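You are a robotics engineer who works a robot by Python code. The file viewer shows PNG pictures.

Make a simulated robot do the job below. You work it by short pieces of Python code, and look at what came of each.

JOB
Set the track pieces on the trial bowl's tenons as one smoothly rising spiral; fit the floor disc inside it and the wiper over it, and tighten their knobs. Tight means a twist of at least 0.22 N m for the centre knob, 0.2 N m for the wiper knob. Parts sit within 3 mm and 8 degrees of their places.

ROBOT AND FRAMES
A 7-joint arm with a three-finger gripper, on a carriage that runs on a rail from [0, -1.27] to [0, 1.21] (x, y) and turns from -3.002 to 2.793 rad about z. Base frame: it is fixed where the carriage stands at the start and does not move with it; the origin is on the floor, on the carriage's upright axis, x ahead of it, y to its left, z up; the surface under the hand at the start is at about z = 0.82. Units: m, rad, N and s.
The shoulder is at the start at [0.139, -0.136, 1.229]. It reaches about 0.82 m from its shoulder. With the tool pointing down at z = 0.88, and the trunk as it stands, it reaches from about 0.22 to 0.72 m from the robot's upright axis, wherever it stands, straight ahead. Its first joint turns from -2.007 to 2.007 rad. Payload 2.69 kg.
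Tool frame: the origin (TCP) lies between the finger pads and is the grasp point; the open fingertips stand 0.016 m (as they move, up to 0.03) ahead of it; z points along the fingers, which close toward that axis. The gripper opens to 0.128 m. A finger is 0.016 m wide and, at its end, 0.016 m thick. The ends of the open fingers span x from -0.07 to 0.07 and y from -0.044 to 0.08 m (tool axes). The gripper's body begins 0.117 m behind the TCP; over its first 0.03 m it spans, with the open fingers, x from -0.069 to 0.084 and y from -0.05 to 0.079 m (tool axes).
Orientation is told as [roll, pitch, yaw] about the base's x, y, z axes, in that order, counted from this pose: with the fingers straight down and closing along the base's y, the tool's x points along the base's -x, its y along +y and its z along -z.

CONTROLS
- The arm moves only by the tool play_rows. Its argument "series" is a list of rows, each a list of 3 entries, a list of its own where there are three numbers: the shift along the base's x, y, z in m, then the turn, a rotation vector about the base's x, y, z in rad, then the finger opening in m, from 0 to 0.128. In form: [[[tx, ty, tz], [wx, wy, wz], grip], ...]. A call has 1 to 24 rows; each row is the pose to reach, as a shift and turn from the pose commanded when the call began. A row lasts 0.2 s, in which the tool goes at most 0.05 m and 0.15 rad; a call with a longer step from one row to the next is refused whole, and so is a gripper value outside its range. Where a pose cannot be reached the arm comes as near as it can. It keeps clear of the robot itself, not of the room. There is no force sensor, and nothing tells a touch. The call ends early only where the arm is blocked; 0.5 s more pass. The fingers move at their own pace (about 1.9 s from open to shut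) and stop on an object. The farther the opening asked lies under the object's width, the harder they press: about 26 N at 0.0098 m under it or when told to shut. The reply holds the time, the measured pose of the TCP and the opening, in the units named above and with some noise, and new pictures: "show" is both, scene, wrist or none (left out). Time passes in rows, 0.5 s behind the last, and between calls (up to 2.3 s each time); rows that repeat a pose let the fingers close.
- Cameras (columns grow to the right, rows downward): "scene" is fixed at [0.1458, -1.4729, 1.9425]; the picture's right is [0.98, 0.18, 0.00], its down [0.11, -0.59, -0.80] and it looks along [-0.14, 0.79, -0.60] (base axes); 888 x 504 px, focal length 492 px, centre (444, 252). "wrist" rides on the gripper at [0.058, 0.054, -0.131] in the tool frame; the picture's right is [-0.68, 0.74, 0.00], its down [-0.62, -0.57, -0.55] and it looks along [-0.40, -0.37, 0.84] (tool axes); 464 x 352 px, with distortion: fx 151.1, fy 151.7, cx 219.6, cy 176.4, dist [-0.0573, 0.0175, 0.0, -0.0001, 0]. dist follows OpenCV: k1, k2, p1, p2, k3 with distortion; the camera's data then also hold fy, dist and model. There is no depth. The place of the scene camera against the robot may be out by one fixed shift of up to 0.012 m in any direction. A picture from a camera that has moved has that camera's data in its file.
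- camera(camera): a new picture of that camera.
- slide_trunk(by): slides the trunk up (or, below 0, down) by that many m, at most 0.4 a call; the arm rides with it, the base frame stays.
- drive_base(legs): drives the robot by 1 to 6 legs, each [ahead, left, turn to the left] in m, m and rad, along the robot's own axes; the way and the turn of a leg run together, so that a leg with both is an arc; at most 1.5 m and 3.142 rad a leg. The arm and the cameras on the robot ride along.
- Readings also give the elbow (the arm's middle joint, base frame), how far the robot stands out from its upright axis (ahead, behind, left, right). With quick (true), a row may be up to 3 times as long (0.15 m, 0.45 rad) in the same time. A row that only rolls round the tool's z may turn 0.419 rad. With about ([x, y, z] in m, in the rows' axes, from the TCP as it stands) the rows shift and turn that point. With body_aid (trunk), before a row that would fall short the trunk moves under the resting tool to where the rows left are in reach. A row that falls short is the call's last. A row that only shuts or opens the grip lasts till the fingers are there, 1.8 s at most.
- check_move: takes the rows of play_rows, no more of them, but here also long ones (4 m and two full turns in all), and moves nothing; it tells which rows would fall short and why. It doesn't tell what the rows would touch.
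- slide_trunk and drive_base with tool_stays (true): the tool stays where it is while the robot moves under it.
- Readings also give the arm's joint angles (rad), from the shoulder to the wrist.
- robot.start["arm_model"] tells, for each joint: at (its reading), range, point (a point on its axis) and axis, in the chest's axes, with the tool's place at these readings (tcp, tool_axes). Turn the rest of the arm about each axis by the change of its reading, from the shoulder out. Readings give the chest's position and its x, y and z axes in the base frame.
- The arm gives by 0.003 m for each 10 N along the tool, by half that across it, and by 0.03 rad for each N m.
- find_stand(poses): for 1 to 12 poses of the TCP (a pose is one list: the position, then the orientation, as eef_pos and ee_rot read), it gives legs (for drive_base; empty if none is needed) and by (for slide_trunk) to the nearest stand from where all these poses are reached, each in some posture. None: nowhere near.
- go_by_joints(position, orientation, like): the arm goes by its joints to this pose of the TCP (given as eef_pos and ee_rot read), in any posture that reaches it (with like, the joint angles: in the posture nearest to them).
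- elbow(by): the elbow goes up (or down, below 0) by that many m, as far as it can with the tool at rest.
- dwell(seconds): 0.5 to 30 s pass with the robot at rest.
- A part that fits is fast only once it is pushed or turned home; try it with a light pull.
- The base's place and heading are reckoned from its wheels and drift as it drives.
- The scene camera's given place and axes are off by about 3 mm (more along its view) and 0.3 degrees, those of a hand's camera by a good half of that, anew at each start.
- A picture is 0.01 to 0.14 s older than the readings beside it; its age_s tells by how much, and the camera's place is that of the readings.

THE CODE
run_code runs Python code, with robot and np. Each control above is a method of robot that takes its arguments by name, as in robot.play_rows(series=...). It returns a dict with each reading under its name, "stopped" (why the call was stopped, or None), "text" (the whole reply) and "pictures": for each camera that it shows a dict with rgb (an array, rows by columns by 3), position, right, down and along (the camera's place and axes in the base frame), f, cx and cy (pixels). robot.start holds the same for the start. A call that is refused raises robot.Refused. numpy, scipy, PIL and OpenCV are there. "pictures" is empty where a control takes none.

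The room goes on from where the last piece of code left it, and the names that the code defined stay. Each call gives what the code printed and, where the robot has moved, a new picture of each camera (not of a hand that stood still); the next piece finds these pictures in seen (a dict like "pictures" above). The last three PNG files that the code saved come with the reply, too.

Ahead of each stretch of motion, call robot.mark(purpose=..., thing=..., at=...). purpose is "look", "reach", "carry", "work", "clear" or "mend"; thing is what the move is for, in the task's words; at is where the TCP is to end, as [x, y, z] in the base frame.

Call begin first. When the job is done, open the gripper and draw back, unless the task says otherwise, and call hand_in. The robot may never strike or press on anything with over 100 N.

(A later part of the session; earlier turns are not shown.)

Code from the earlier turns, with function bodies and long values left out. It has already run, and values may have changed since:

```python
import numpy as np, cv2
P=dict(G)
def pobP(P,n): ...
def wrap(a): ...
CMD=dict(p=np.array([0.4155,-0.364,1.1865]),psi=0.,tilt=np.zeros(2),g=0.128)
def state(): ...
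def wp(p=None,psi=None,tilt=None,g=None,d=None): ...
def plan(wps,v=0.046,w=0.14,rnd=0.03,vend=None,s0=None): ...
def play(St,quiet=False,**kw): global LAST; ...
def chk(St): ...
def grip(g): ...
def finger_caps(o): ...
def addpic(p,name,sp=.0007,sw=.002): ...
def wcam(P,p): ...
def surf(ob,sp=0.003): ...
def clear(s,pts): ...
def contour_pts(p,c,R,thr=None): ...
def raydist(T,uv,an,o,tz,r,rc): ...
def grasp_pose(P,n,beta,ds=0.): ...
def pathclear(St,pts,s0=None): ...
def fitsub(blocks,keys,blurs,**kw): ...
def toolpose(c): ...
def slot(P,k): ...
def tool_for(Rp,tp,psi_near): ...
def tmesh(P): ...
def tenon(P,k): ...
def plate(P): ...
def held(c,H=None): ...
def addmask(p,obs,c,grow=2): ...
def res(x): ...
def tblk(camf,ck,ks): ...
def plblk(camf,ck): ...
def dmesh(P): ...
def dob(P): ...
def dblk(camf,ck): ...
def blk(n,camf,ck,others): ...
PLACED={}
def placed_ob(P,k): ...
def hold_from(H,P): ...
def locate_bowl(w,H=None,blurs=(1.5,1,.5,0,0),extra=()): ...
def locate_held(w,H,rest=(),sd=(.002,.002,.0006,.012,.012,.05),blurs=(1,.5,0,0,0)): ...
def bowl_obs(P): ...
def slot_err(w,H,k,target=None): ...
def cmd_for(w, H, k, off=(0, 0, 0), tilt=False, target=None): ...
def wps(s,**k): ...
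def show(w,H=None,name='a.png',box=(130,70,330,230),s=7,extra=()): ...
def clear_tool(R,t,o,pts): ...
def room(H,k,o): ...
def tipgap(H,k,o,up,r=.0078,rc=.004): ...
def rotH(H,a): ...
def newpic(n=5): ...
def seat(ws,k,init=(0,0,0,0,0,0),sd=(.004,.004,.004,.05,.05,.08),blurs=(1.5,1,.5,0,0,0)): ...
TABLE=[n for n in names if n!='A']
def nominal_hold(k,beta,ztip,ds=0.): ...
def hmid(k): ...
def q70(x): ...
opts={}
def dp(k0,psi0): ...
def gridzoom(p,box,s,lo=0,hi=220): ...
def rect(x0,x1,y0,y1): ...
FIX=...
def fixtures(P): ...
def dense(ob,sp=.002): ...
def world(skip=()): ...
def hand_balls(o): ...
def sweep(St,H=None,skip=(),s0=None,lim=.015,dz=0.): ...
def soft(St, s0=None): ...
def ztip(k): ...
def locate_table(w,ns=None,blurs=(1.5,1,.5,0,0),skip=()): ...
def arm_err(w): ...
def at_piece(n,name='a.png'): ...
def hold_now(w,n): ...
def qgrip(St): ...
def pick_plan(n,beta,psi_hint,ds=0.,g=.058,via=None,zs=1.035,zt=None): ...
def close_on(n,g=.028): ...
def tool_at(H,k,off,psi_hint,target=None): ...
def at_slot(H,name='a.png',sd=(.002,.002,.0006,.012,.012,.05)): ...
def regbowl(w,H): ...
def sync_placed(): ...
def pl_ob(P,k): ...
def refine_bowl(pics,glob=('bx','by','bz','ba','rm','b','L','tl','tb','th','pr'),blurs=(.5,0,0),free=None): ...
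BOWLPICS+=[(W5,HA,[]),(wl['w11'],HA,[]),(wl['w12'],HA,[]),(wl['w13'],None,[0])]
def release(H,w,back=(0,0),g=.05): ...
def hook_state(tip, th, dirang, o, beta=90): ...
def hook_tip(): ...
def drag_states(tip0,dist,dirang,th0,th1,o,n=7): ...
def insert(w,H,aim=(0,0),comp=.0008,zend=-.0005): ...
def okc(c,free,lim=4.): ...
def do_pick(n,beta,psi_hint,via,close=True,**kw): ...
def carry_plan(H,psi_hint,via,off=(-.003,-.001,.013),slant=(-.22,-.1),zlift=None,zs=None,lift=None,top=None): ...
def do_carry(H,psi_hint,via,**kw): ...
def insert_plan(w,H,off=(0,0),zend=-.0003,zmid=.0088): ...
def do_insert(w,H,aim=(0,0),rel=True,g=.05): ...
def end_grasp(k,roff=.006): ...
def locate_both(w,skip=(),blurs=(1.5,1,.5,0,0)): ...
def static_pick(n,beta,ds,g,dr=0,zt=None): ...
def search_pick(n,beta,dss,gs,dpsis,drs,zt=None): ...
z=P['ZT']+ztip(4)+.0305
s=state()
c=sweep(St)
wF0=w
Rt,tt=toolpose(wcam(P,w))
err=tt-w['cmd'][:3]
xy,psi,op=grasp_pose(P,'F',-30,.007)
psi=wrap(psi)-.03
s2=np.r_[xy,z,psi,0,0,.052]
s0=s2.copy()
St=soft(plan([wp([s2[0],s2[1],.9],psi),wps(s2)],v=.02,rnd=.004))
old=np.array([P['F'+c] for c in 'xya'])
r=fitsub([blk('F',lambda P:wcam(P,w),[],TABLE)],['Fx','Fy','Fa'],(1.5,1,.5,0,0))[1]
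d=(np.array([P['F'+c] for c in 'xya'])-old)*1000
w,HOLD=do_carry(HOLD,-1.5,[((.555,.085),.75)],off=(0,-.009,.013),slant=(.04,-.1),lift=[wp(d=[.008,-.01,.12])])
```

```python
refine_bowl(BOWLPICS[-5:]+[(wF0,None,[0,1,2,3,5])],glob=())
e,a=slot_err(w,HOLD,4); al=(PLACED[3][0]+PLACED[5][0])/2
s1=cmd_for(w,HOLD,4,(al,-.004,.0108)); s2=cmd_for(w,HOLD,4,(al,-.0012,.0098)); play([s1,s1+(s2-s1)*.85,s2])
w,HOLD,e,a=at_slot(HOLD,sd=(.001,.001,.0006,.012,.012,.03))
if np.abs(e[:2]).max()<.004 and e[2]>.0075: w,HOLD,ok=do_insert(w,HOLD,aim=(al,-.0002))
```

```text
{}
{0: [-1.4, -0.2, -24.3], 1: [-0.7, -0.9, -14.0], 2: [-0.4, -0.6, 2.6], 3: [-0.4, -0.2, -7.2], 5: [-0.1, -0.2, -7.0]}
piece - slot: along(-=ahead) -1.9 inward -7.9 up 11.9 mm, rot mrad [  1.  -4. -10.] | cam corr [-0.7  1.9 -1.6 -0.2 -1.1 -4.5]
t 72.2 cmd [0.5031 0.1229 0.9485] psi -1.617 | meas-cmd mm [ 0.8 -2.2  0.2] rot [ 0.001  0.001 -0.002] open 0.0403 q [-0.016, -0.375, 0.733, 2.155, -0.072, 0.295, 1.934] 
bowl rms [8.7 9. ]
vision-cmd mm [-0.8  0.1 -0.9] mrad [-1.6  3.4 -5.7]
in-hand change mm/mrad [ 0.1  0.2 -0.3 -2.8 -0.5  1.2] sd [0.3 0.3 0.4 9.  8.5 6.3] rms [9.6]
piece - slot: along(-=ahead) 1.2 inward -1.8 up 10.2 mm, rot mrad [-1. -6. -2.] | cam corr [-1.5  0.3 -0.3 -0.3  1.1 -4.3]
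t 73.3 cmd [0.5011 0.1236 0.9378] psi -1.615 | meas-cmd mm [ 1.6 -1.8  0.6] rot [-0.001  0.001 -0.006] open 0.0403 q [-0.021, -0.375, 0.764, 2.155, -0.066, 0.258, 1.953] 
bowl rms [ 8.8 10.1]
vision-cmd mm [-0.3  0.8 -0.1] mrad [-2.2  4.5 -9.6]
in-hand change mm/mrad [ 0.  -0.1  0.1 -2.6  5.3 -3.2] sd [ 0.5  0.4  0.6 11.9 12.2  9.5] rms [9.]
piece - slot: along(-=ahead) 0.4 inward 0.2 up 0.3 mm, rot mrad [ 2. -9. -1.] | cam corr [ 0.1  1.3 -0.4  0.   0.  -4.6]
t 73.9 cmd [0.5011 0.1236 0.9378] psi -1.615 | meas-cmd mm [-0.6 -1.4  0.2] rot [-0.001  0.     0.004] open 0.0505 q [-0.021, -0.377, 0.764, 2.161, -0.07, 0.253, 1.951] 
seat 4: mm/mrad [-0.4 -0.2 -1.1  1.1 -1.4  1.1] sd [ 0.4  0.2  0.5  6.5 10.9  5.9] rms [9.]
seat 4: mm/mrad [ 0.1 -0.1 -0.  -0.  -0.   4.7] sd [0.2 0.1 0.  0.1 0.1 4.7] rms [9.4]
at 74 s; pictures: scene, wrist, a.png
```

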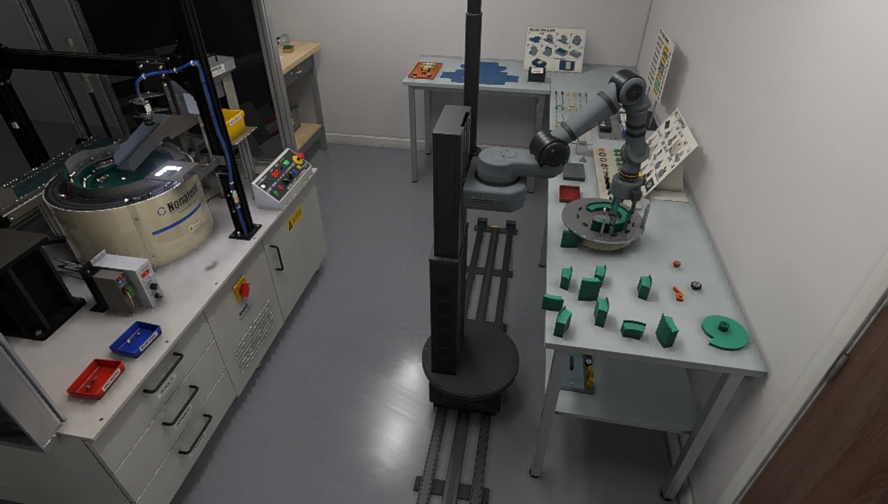

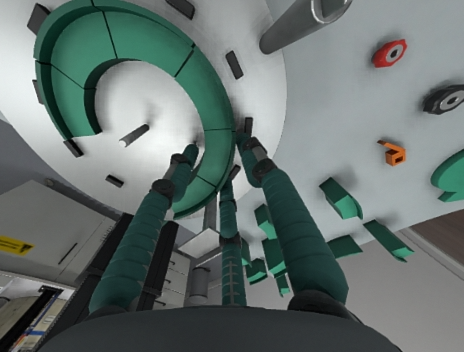

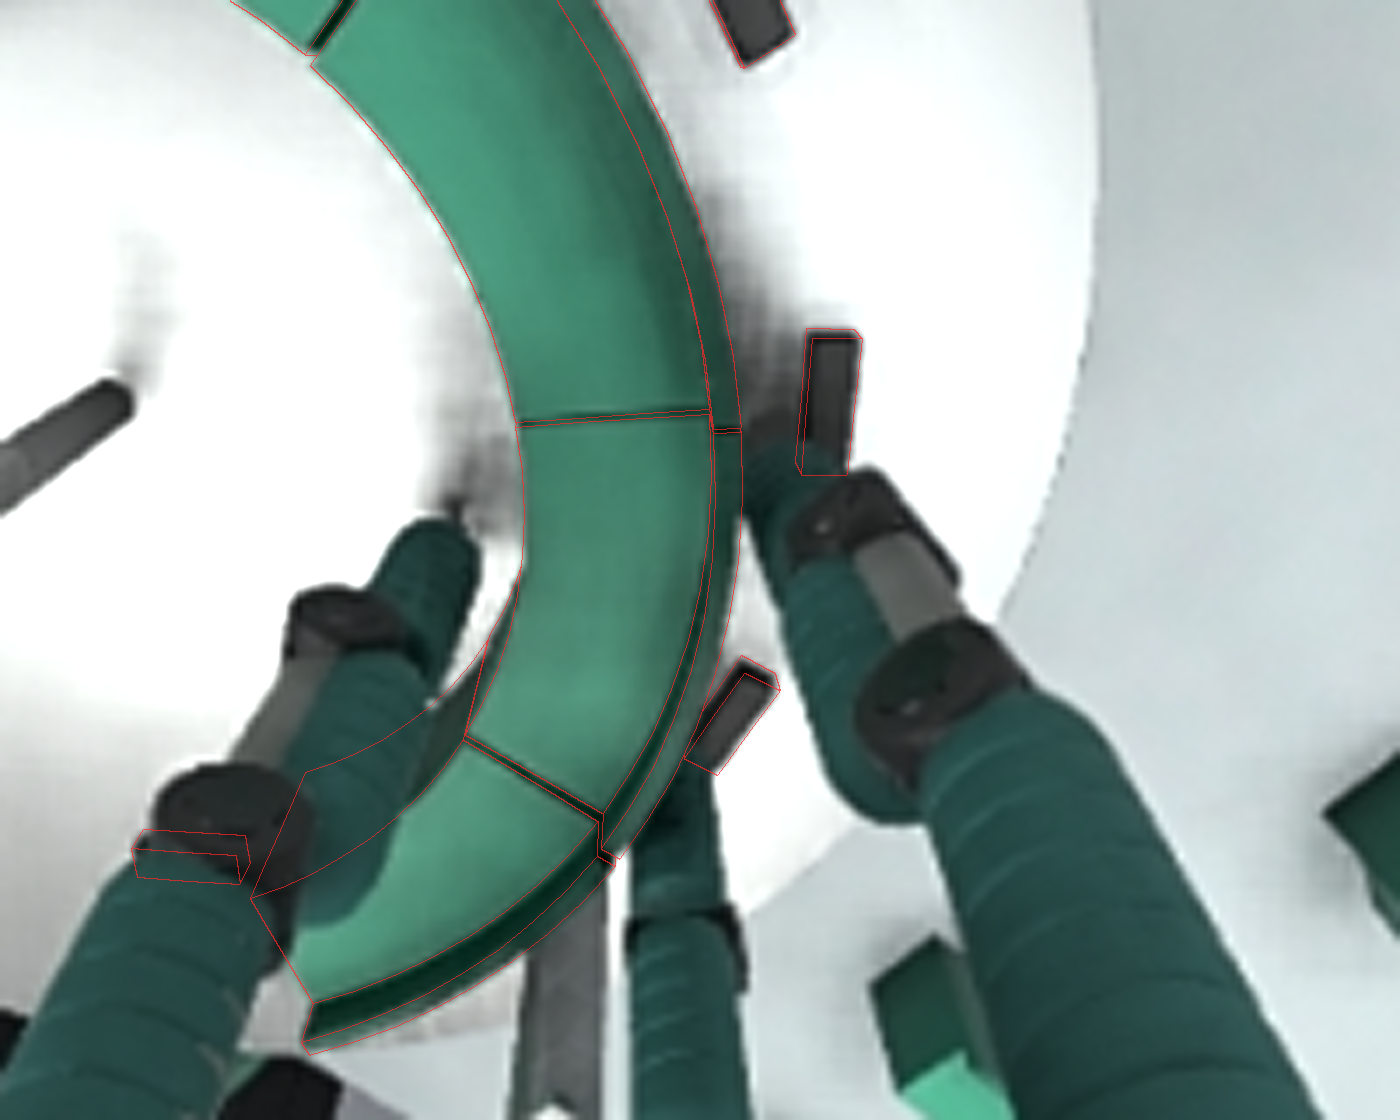

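```python
c,_,h=dp(6,CMD['psi'])
for t in h: print(t[:3],np.round(t[3:],2))
for ds in(0,.003,.005):
    H,op=nominal_hold(6,90,ztip(6),ds); print(ds,room(H,6,.04),room(H,6,.05),static_pick('E',90,ds,.058))
for n in 'JHIKLMOP': print(n,static_pick(n,90,0,.058))
print([o for o in opts[6]])
```

```text
(6, 'E', 90) [-3.27 -0.8 ]
(7, 'J', 90) [-0.01 -1.45]
(8, 'H', -30) [-0.68  2.12]
(9, 'I', -30) [-0.63  1.52]
(10, 'K', -30) [-0.62  0.93]
(11, 'N', 90) [0.17 2.46]
(12, 'L', -30) [ 2.22 -0.19]
(13, 'M', -30) [-0.55 -0.73]
(14, 'O', 90) [-1.37  0.84]
(15, 'P', 90) [0.16 0.32]
0 {('p', 5): 6.0, ('f', 3): 4.7} {('p', 5): 6.1, ('f', 3): 2.2} {'E': 6.0}
0.003 {('p', 5): 7.6} {('f', 3): 5.9} {'E': 6.0}
0.005 {} {} {'E': 5.9}
J {'J': 5.9}
H {'H': 5.9}
I {'I': 5.8, 'P': 8.3}
K {'K': 5.8}
L {'L': 5.6}
M {'M': 5.6}
O {'O': 5.6}
P {'P': 5.5}
[(90, np.float64(-3.2681999101543733), np.float64(-0.8047377891028935), np.float64(2.4634621210514798)), (-30, np.float64(0.9205902946320172), np.float64(3.384052415683497), np.float64(2.4634621210514798)), (210, np.float64(-1.173804807761178), np.float64(1.2896573132903018), np.float64(3.3634621210514797))]
at 74 s; pictures: none, as the robot has not moved
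```

```python
HOLD=do_pick('E',90,-3.27,[([.515,.03,1.03],.2)],ds=.004,zs=1.03)
if HOLD: print(room(HOLD,6,.04),room(HOLD,6,.05))
```

```text
18 {'t14': 2.6, 'p4': 3.7, 't15': 2.6, 'outlet': 4.6, 'p5': 7.1, 'E': 6.0} every row is in reach
t 78.0 cmd [ 0.5295 -0.3241  0.8683] psi -3.312 | meas-cmd mm [ 1.5 -0.4  1.7] rot [0.002 0.005 0.002] open 0.0575 q [0.489, 0.157, 1.161, 1.491, -0.152, 0.574, 2.524] 
{'H': 8.4, 'I': 0.0, 'J': 21.5, 'K': 9.2, 'L': 9.6, 'M': 5.1, 'O': 8.1, 'P': 10.0}
vision-cmd mm [1.6 0.7 0.4] mrad [5.5 5.5 1.6]
E moved mm/mrad [ 0.5  0.3 -5.2] rms [4.4]
t 78.7 cmd [ 0.5295 -0.3241  0.8683] psi -3.312 | meas-cmd mm [ 1.5 -0.4  1.7] rot [0.002 0.005 0.002] open 0.0408 q [0.487, 0.157, 1.161, 1.491, -0.152, 0.574, 2.524] 
E shift on closing [ 0.3  0.6 11.6] rms [4.8]
hold [-0.0045  0.0061  0.0482] 0.0408
{} {('f', 3): 7.9}
at 79 s; pictures: scene, wrist, b.png
```

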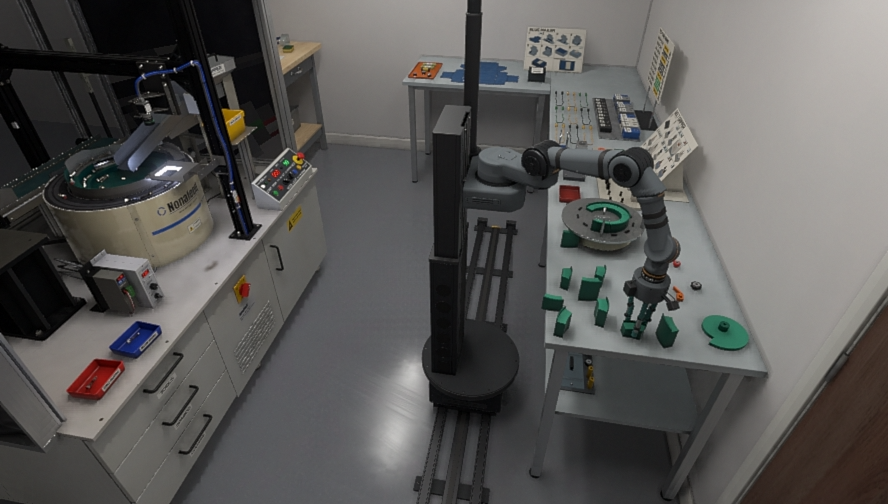

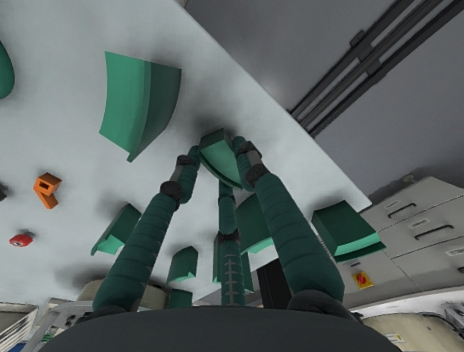

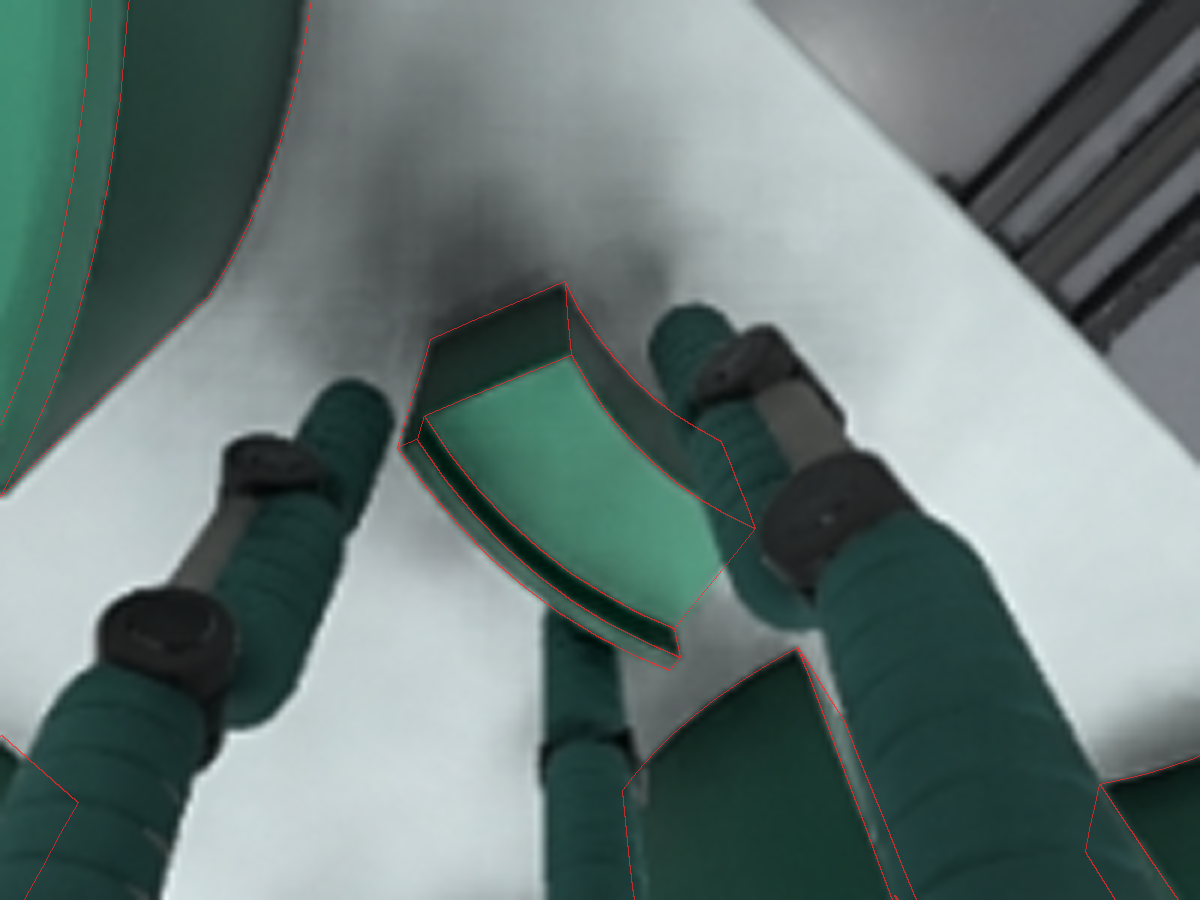

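```python
def place(H,psi,via,aim=None,**kw):
    w,H=do_carry(H,psi,via,**kw)
    if w is None: return None,H,False
    k=H['k']; e,a=slot_err(w,H,k)
    if not(np.abs(e[:2]).max()<.007 and e[2]>.009 and np.abs(a).max()<.05): print('NOT INSERTED'); return w,H,False
    aim=aim or (min(-.0001,PLACED[k-1][0]*.5),-.0003)
    return do_insert(w,H,aim=aim)
w,HOLD,ok=place(HOLD,-.8,[((.40,-.02),.72)],zs=1.04)
```

```text
23 {'held-outlet': 1.0, 'held-p5': 4.0, 'outlet': 14.5, 'p5': 13.9, 'held-t6': 11.9, 'held-plate': 12.9} every row is in reach
NOT MOVED
at 79 s; pictures: scene, wrist
```

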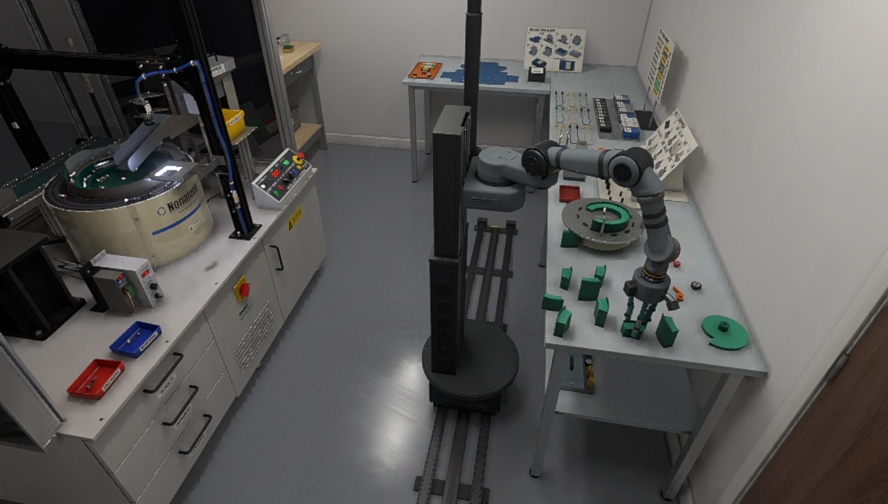

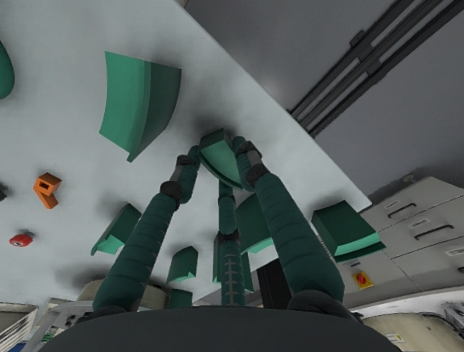

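```python
w,HOLD,ok=place(HOLD,-.8,[((.365,.0),.75)],zs=1.05)
```

```text
23 {'held-outlet': 13.8, 'held-p5': 4.0, 'outlet': 14.5, 'p5': 13.9, 'held-t6': 11.9, 'held-plate': 12.9} every row is in reach
t 83.7 cmd [0.3844 0.1487 0.9602] psi -0.855 | meas-cmd mm [ 0.2 -2.5  1.1] rot [0.003 0.001 0.001] open 0.0405 q [0.579, -1.456, 0.668, 2.196, -0.077, 0.319, 1.646] 
bowl rms [7.4 7.7]
vision-cmd mm [0.1 1.4 0.7] mrad [-0.2  3.1 -2.3]
in-hand change mm/mrad [-0.3  0.3 -0.3  1.5 -1.7 -9. ] sd [0.2 0.2 0.4 5.4 8.  4.7] rms [6.8]
piece - slot: along(-=ahead) -3.7 inward 0.1 up 13.9 mm, rot mrad [-0.  6.  7.] | cam corr [-0.6  2.3  0.9  2.7  2.  -6. ]
piece - slot: along(-=ahead) -3.7 inward 0.1 up 13.9 mm, rot mrad [-0.  6.  7.] | cam corr [-0.6  2.3  0.9  2.7  2.  -6. ]
t 84.6 cmd [0.3865 0.1457 0.9457] psi -0.862 | meas-cmd mm [ 2.8 -2.1  1.5] rot [ 0.001 -0.001  0.003] open 0.0405 q [0.592, -1.457, 0.716, 2.19, -0.066, 0.269, 1.655] 
bowl rms [ 7.3 10.2]
vision-cmd mm [0.3 1.  1. ] mrad [-2.1  0.1 -2.5]
in-hand change mm/mrad [ 0.1  0.4 -0.6 -0.9 -1.5  3.8] sd [0.2 0.3 0.5 6.1 8.  5.8] rms [7.9]
piece - slot: along(-=ahead) 0.3 inward 0.0 up 0.4 mm, rot mrad [ 2.  2. -4.] | cam corr [-1.   1.4 -0.3 -0.8  0.5 -6.1]
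t 85.2 cmd [0.3865 0.1457 0.9457] psi -0.862 | meas-cmd mm [ 0.3 -1.8 -0.5] rot [ 0.002 -0.002  0.003] open 0.0497 q [0.593, -1.461, 0.719, 2.194, -0.065, 0.262, 1.66] 
seat 6: mm/mrad [ 0.  -0.4 -0.6  5.7  2.5 -7.6] sd [0.2 0.2 0.4 5.2 6.6 4.8] rms [8.7]
seat 6: mm/mrad [-0.  -0.4 -0.  -0.   0.  -1.8] sd [0.1 0.1 0.  0.1 0.1 4. ] rms [8.4]
at 85 s; pictures: scene, wrist, a.png
```

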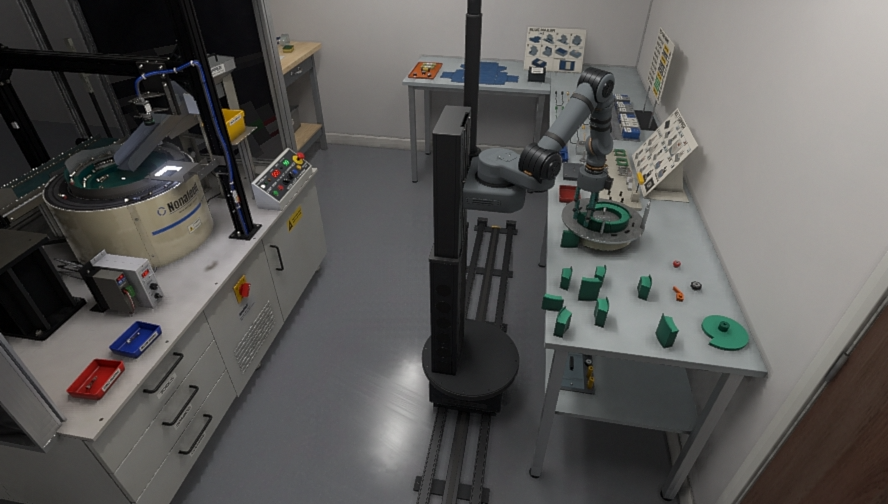

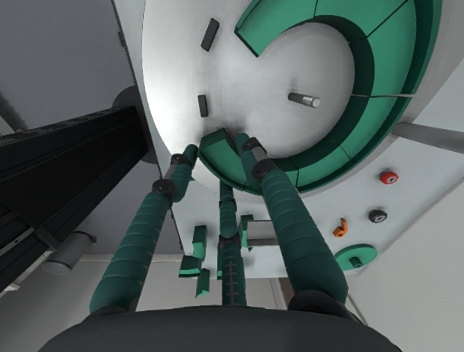

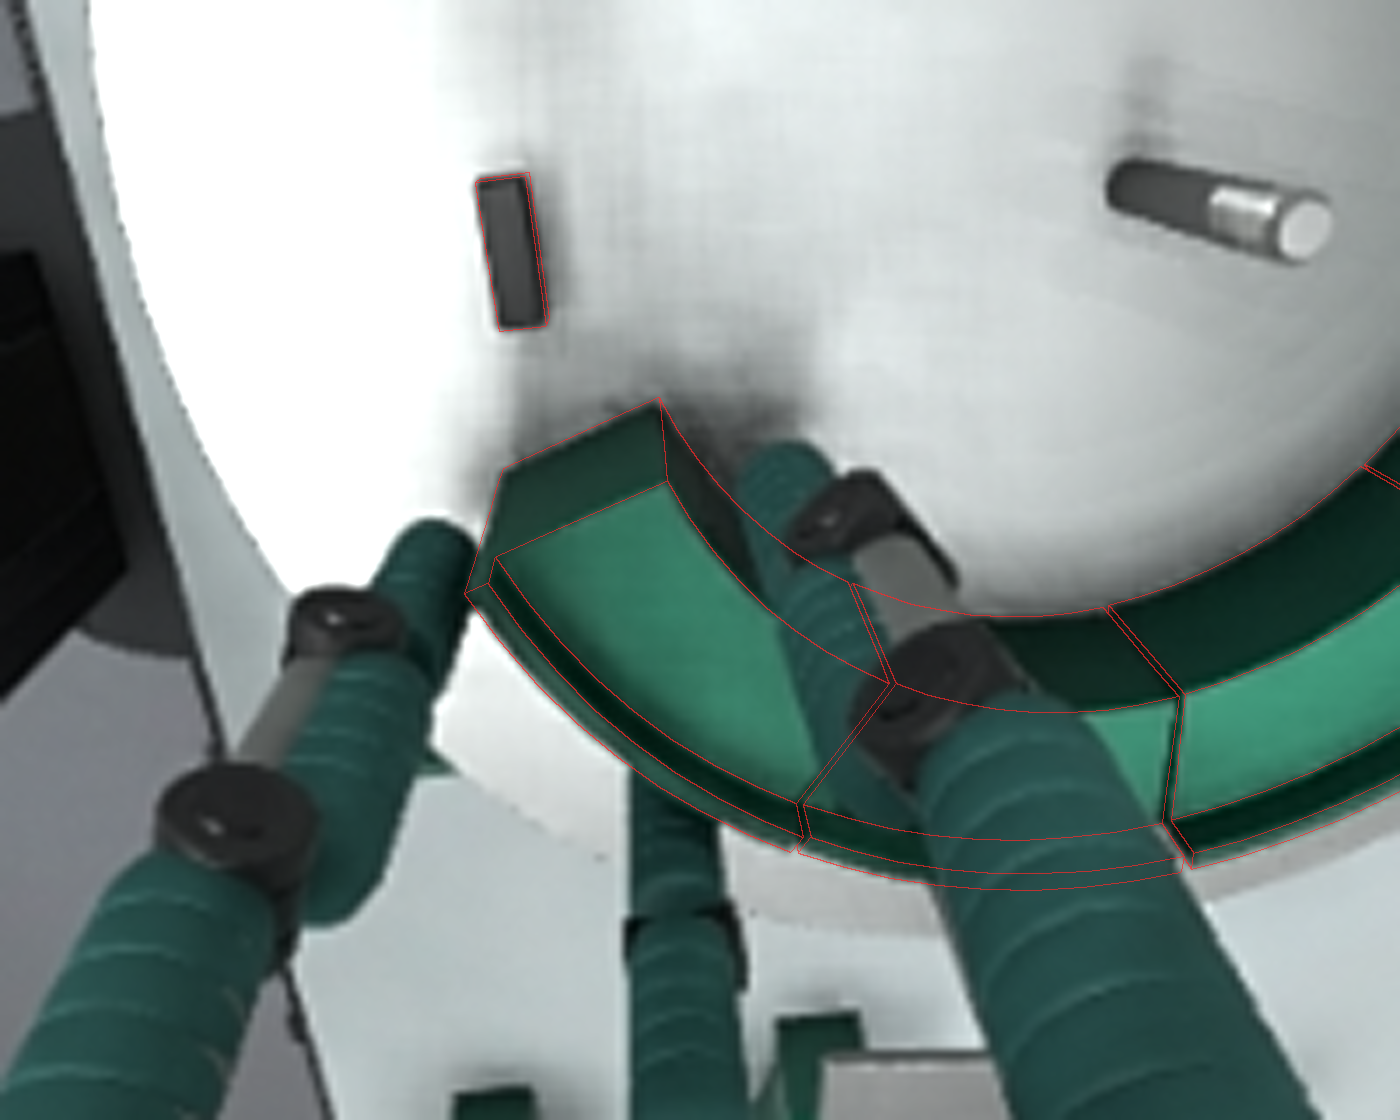

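```python
CMD['p']=CMD['p']+[.0004,.0007,.0004]
HOLD=do_pick('J',90,-.01,[([.355,.0,1.02],.4)],zs=1.02)
if HOLD: print(room(HOLD,7,.04),room(HOLD,7,.05))
```

```text
15 {'p6': 3.5, 'outlet': 7.9, 'J': 5.8} every row is in reach
t 88.7 cmd [ 0.2831 -0.2582  0.8725] psi -0.007 | meas-cmd mm [ 1.4 -1.5 -0.2] rot [0.    0.003 0.003] open 0.0577 q [1.569, -1.136, 0.873, 2.398, 0.033, -0.145, -0.389] 
{'H': 8.4, 'I': 5.9, 'K': 10.0, 'L': 9.0, 'M': 7.8, 'O': 13.8, 'P': 8.3}
vision-cmd mm [ 0.4 -0.8 -0.2] mrad [-0.8  4.1  1.8]
J moved mm/mrad [-0.1  0.   4.3] rms [5.4]
t 89.6 cmd [ 0.2831 -0.2582  0.8725] psi -0.007 | meas-cmd mm [ 1.3 -1.4 -0.2] rot [0.    0.003 0.003] open 0.0412 q [1.569, -1.136, 0.873, 2.4, 0.035, -0.147, -0.389] 
J shift on closing [  0.1  -0.6 -11.9] rms [5.9]
hold [-0.      0.006   0.0518] 0.0412
{('p', 6): 5.7} {('p', 6): 5.5}
at 90 s; pictures: scene, wrist, b.png
```

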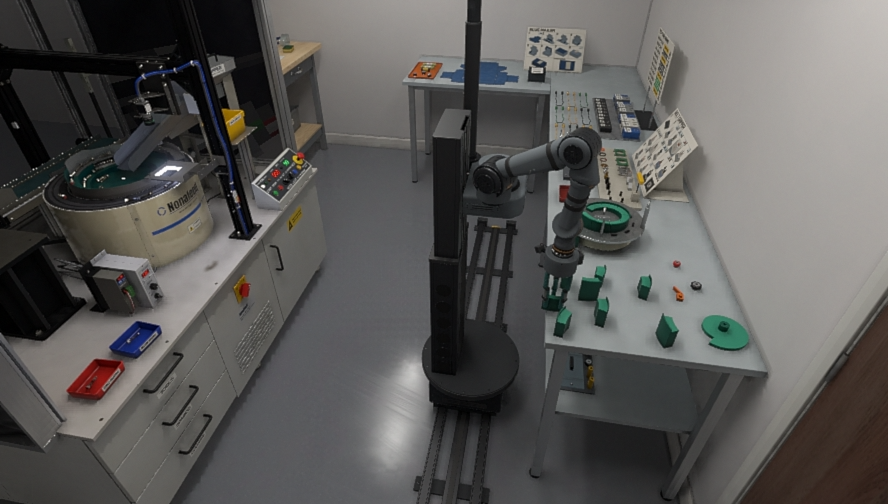

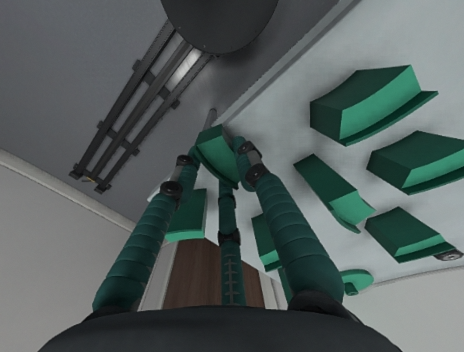

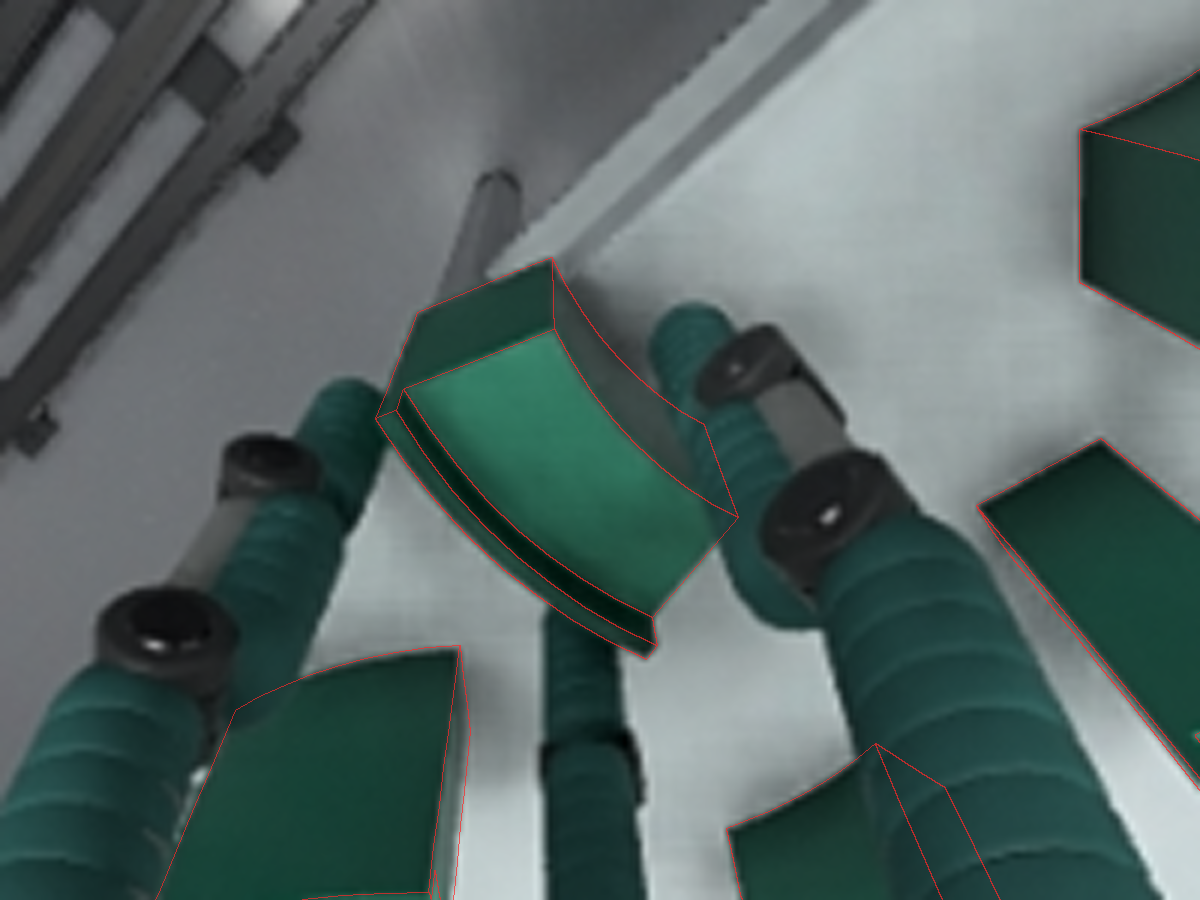

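```python
w,HOLD,ok=place(HOLD,-1.45,[((.345,.02),.6)],zs=1.035)
```

```text
16 {'held-p6': 4.2, 'p6': 8.6, 'held-t7': 11.9, 'held-plate': 12.9} every row is in reach
t 93.1 cmd [0.3625 0.203  0.9638] psi -1.441 | meas-cmd mm [ 0.2 -2.5 -1.5] rot [-0.002  0.002  0.001] open 0.0412 q [0.911, -1.916, 0.773, 1.772, -0.182, 0.696, 2.267] 
bowl rms [8.3 8.1]
vision-cmd mm [ 0.   0.1 -1.8] mrad [-2.5  4.1 -4.4]
in-hand change mm/mrad [ 0.   0.6  0.  -9.7  1.3 -4.8] sd [0.1 0.2 0.3 4.3 4.8 5.3] rms [10.9]
piece - slot: along(-=ahead) -3.0 inward -0.6 up 11.2 mm, rot mrad [ 7. -4.  0.] | cam corr [ 0.7  0.9  0.3 -0.2  1.5 -5.5]
piece - slot: along(-=ahead) -3.0 inward -0.6 up 11.2 mm, rot mrad [ 7. -4.  0.] | cam corr [ 0.7  0.9  0.3 -0.2  1.5 -5.5]
t 94.2 cmd [0.363  0.2001 0.9522] psi -1.441 | meas-cmd mm [ 0.5 -2.3  0.2] rot [-0.002 -0.     0.002] open 0.0412 q [0.922, -1.92, 0.796, 1.777, -0.173, 0.661, 2.269] 
bowl rms [7.9 6.8]
vision-cmd mm [ 0.3 -0.1 -0.2] mrad [-2.1  2.7 -1. ]
in-hand change mm/mrad [ 0.1  0.3  0.1 -9.7  2.2  7.1] sd [0.1 0.3 0.4 4.7 5.1 6.6] rms [10.7]
piece - slot: along(-=ahead) -0.0 inward 0.3 up 0.9 mm, rot mrad [18. -1. -4.] | cam corr [-0.1  0.6  0.3  1.9  0.4 -2.8]
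t 94.8 cmd [0.363  0.2001 0.9522] psi -1.441 | meas-cmd mm [ 0.4 -2.5  0.3] rot [-0.003 -0.003  0.001] open 0.0502 q [0.923, -1.92, 0.796, 1.777, -0.173, 0.66, 2.271] 
seat 7: mm/mrad [-0.3 -0.4 -1.2 -0.8  7.8  8.9] sd [0.2 0.2 0.4 4.  5.1 4.8] rms [9.4]
seat 7: mm/mrad [-0.3  0.2 -0.   0.   0.  16.9] sd [0.1 0.1 0.  0.1 0.1 3.9] rms [9.5]
at 95 s; pictures: scene, wrist, a.png
```

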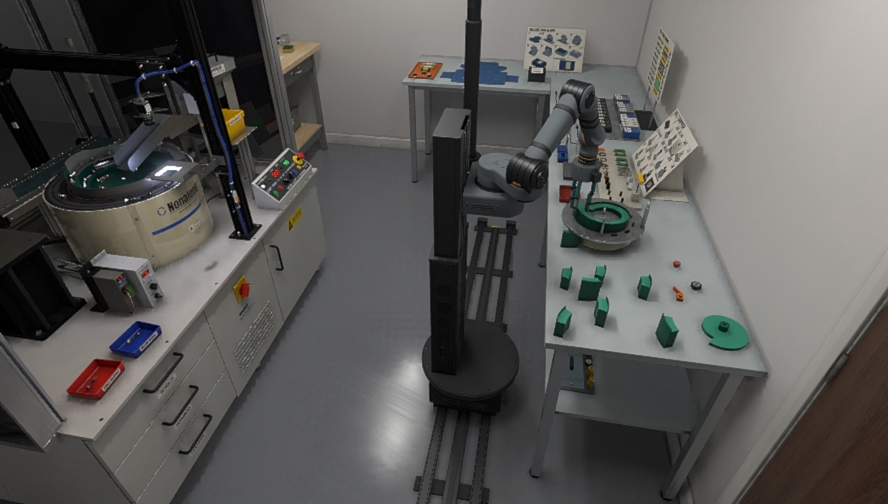

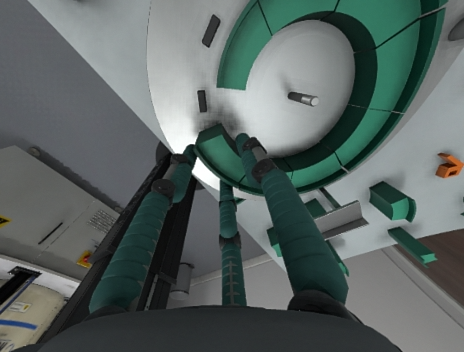

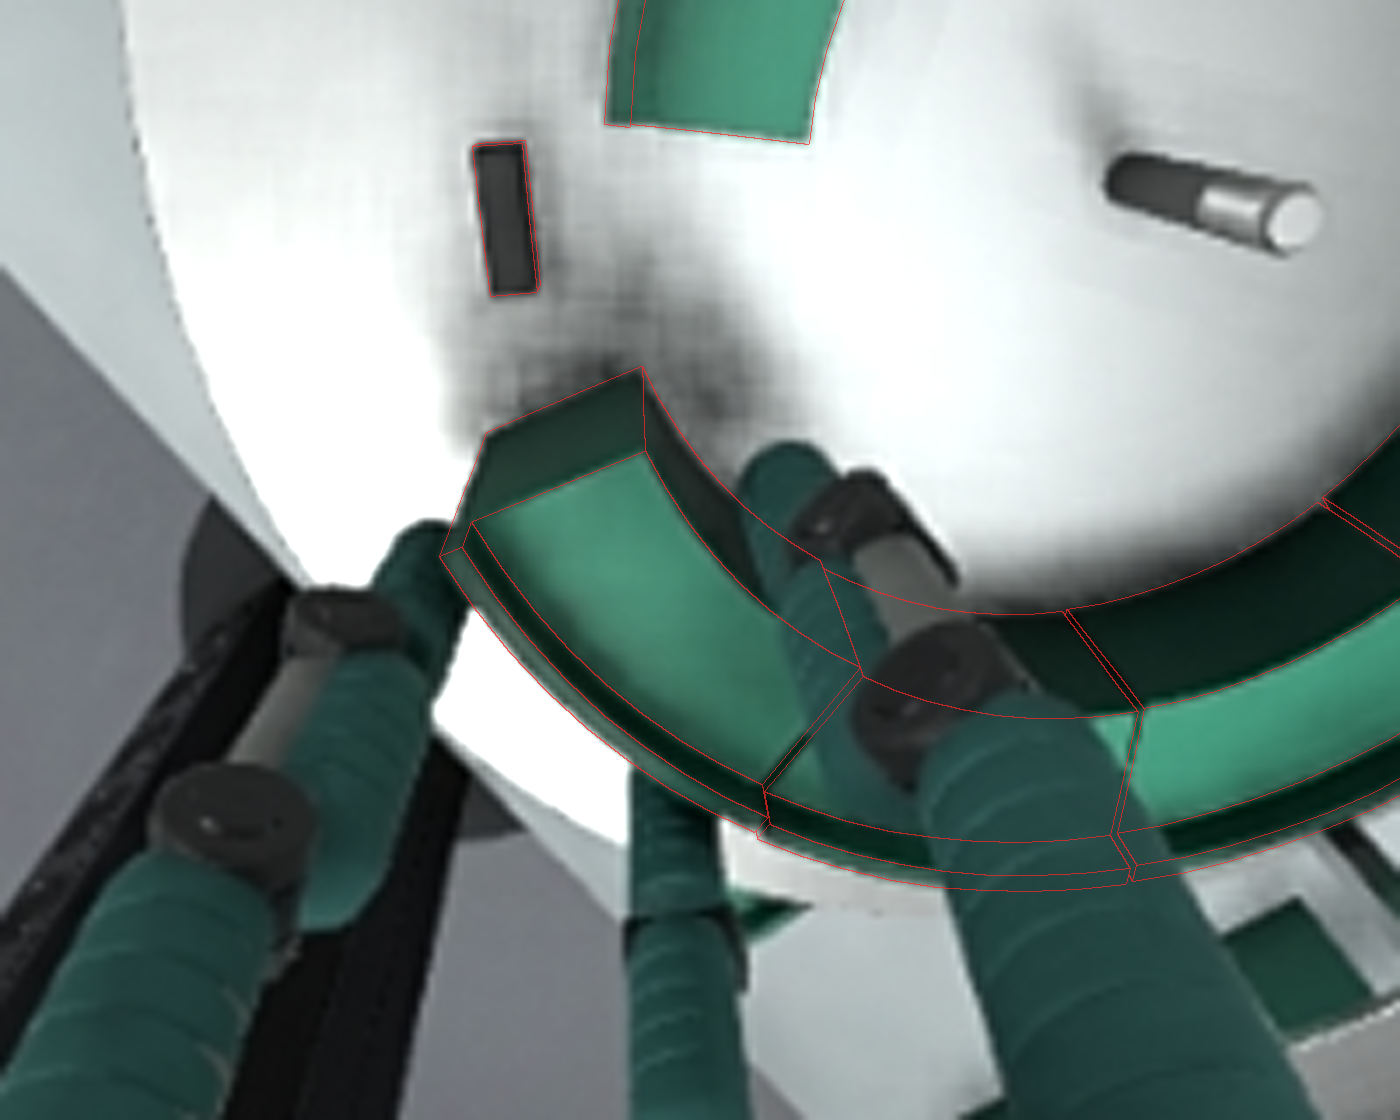

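```python
def at_slot(H,name='a.png',sd=(.0008,.0008,.0003,.004,.004,.02)):
    w=newpic(); r=locate_bowl(w,H); print('bowl rms',r); arm_err(w); H2=locate_held(w,H,bowl_obs(P),sd=sd); e,a=slot_err(w,H2,H['k']); show(w,H2,name); return w,H2,e,a
HOLD=do_pick('H',-30,-.68,[([.36,.06,1.02],.5)],zs=1.02)
if HOLD:
    print(room(HOLD,8,.04),room(HOLD,8,.05))
    St=carry_plan(HOLD,2.12,[((.35,.10),.55)],off=(-.003,-.003,.013),slant=(-.18,-.12),zs=1.045); print(len(St),sweep(St,HOLD),chk(St))
```

```text
12 {'p7': 3.5, 'p6': 9.4, 'outlet': 6.7, 'H': 5.7} every row is in reach
t 97.6 cmd [ 0.4501 -0.0876  0.8768] psi -0.681 | meas-cmd mm [-0.2 -2.6 -0.1] rot [ 0.003  0.    -0.003] open 0.0581 q [1.241, -1.41, 0.915, 1.958, -0.073, 0.307, 0.771] 
{'I': 6.7, 'K': 6.0, 'L': 13.3, 'M': 7.0, 'O': 9.7, 'P': 6.5}
vision-cmd mm [ 0.5 -1.4 -0.8] mrad [-1.3  1.5 -2.7]
H moved mm/mrad [ 0.4 -0.1 -0.2] rms [5.1]
t 98.6 cmd [ 0.4501 -0.0876  0.8768] psi -0.681 | meas-cmd mm [-0.2 -2.6  0. ] rot [ 0.003  0.    -0.003] open 0.0408 q [1.241, -1.41, 0.915, 1.958, -0.075, 0.309, 0.771] 
H shift on closing [ 0.3 -0.1  4.2] rms [5.9]
hold [ 0.0056 -0.0018  0.0554] 0.0408
{('p', 7): 5.6} {('p', 7): 6.2}
25 {'held-p7': 4.2, 'held-p0': 4.9, 'p7': 11.0, 'held-t8': 10.4, 'held-plate': 13.0} every row is in reach
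at 99 s; pictures: scene, wrist, b.png
```

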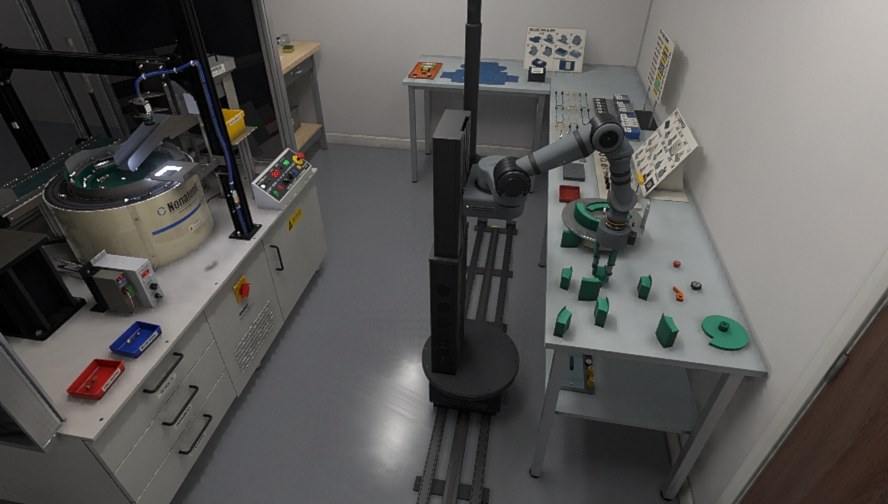

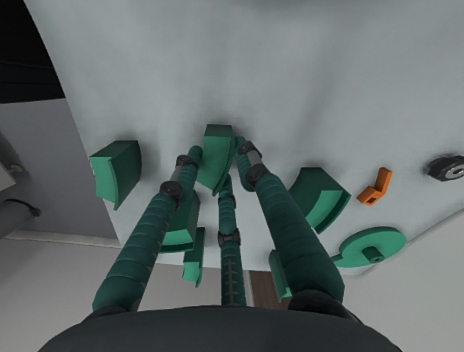

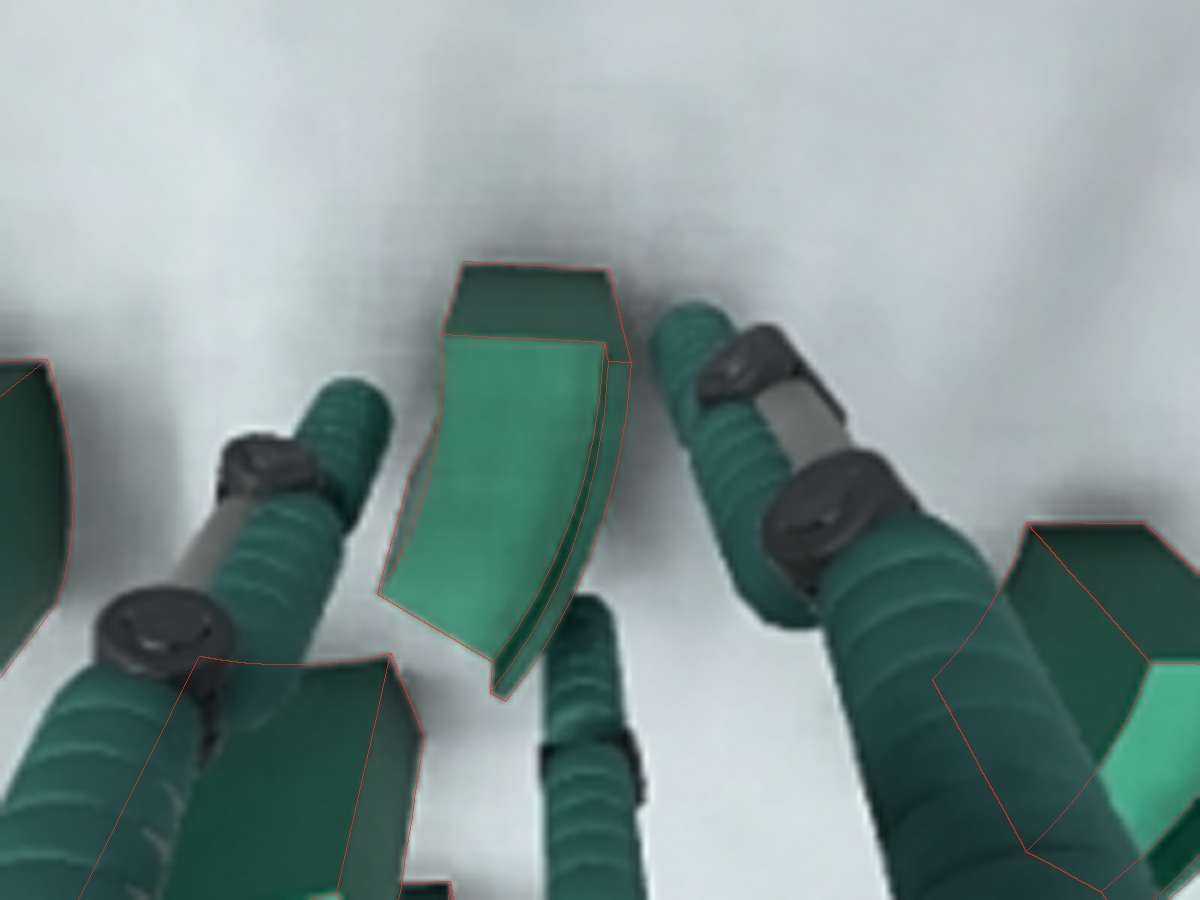

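```python
plan.__defaults__=(0.049,0.148,0.03,None,None)
w,HOLD,ok=place(HOLD,2.12,[((.35,.10),.55)],off=(-.003,-.003,.013),slant=(-.18,-.12),zs=1.045)
```

```text
24 {'held-p7': 4.2, 'held-p0': 4.9, 'p7': 11.0, 'held-t8': 10.4, 'held-plate': 13.0} every row is in reach
t 103.7 cmd [0.3755 0.2665 0.9674] psi 2.110 | meas-cmd mm [ 0.2 -1.7  0.7] rot [ 0.001 -0.003 -0.003] open 0.0405 q [0.473, -1.562, 0.726, 1.81, -0.183, 0.703, -1.201] 
bowl rms [ 8.2 12.1]
vision-cmd mm [ 0.5 -0.4 -0.2] mrad [ 2.1 -0.7 -4.2]
in-hand change mm/mrad [ 0.1 -0.1  0.1  0.  -0.8 -0.7] sd [0.2 0.2 0.2 3.6 3.6 3.9] rms [7.5]
piece - slot: along(-=ahead) -3.1 inward -2.3 up 12.7 mm, rot mrad [-2.  1. -3.] | cam corr [ 0.9  2.2 -0.7 -0.1  2.9 -3.1]
piece - slot: along(-=ahead) -3.1 inward -2.3 up 12.7 mm, rot mrad [-2.  1. -3.] | cam corr [ 0.9  2.2 -0.7 -0.1  2.9 -3.1]
t 104.8 cmd [0.3756 0.263  0.9542] psi 2.113 | meas-cmd mm [ 0.4 -3.6  0.6] rot [-0.001  0.     0.005] open 0.0405 q [0.485, -1.569, 0.757, 1.819, -0.171, 0.656, -1.201] 
bowl rms [ 7.8 13.1]
vision-cmd mm [ 0.5 -0.7 -0. ] mrad [ 1.  -0.8 -0. ]
in-hand change mm/mrad [-0.3 -0.3  0.3  0.9 -2.8 -4.9] sd [0.4 0.5 0.4 9.7 8.4 6.2] rms [8.5]
piece - slot: along(-=ahead) -0.2 inward -0.3 up -0.7 mm, rot mrad [-4.  2.  9.] | cam corr [-0.2  0.8 -0.1 -1.5  1.1 -4.8]
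t 105.3 cmd [0.3756 0.263  0.9542] psi 2.113 | meas-cmd mm [ 1.2 -3.9 -1.2] rot [-0.001  0.     0.005] open 0.0499 q [0.485, -1.569, 0.761, 1.817, -0.171, 0.654, -1.199] 
seat 8: mm/mrad [-0.8  0.2 -1.3  9.3  9.  -3.6] sd [ 0.5  0.3  0.5  6.8 10.8  5. ] rms [7.2]
seat 8: mm/mrad [ 0.2 -0.1 -0.   0.  -0.   0.1] sd [0.2 0.1 0.  0.1 0.1 4.7] rms [7.7]
at 105 s; pictures: scene, wrist, a.png
```

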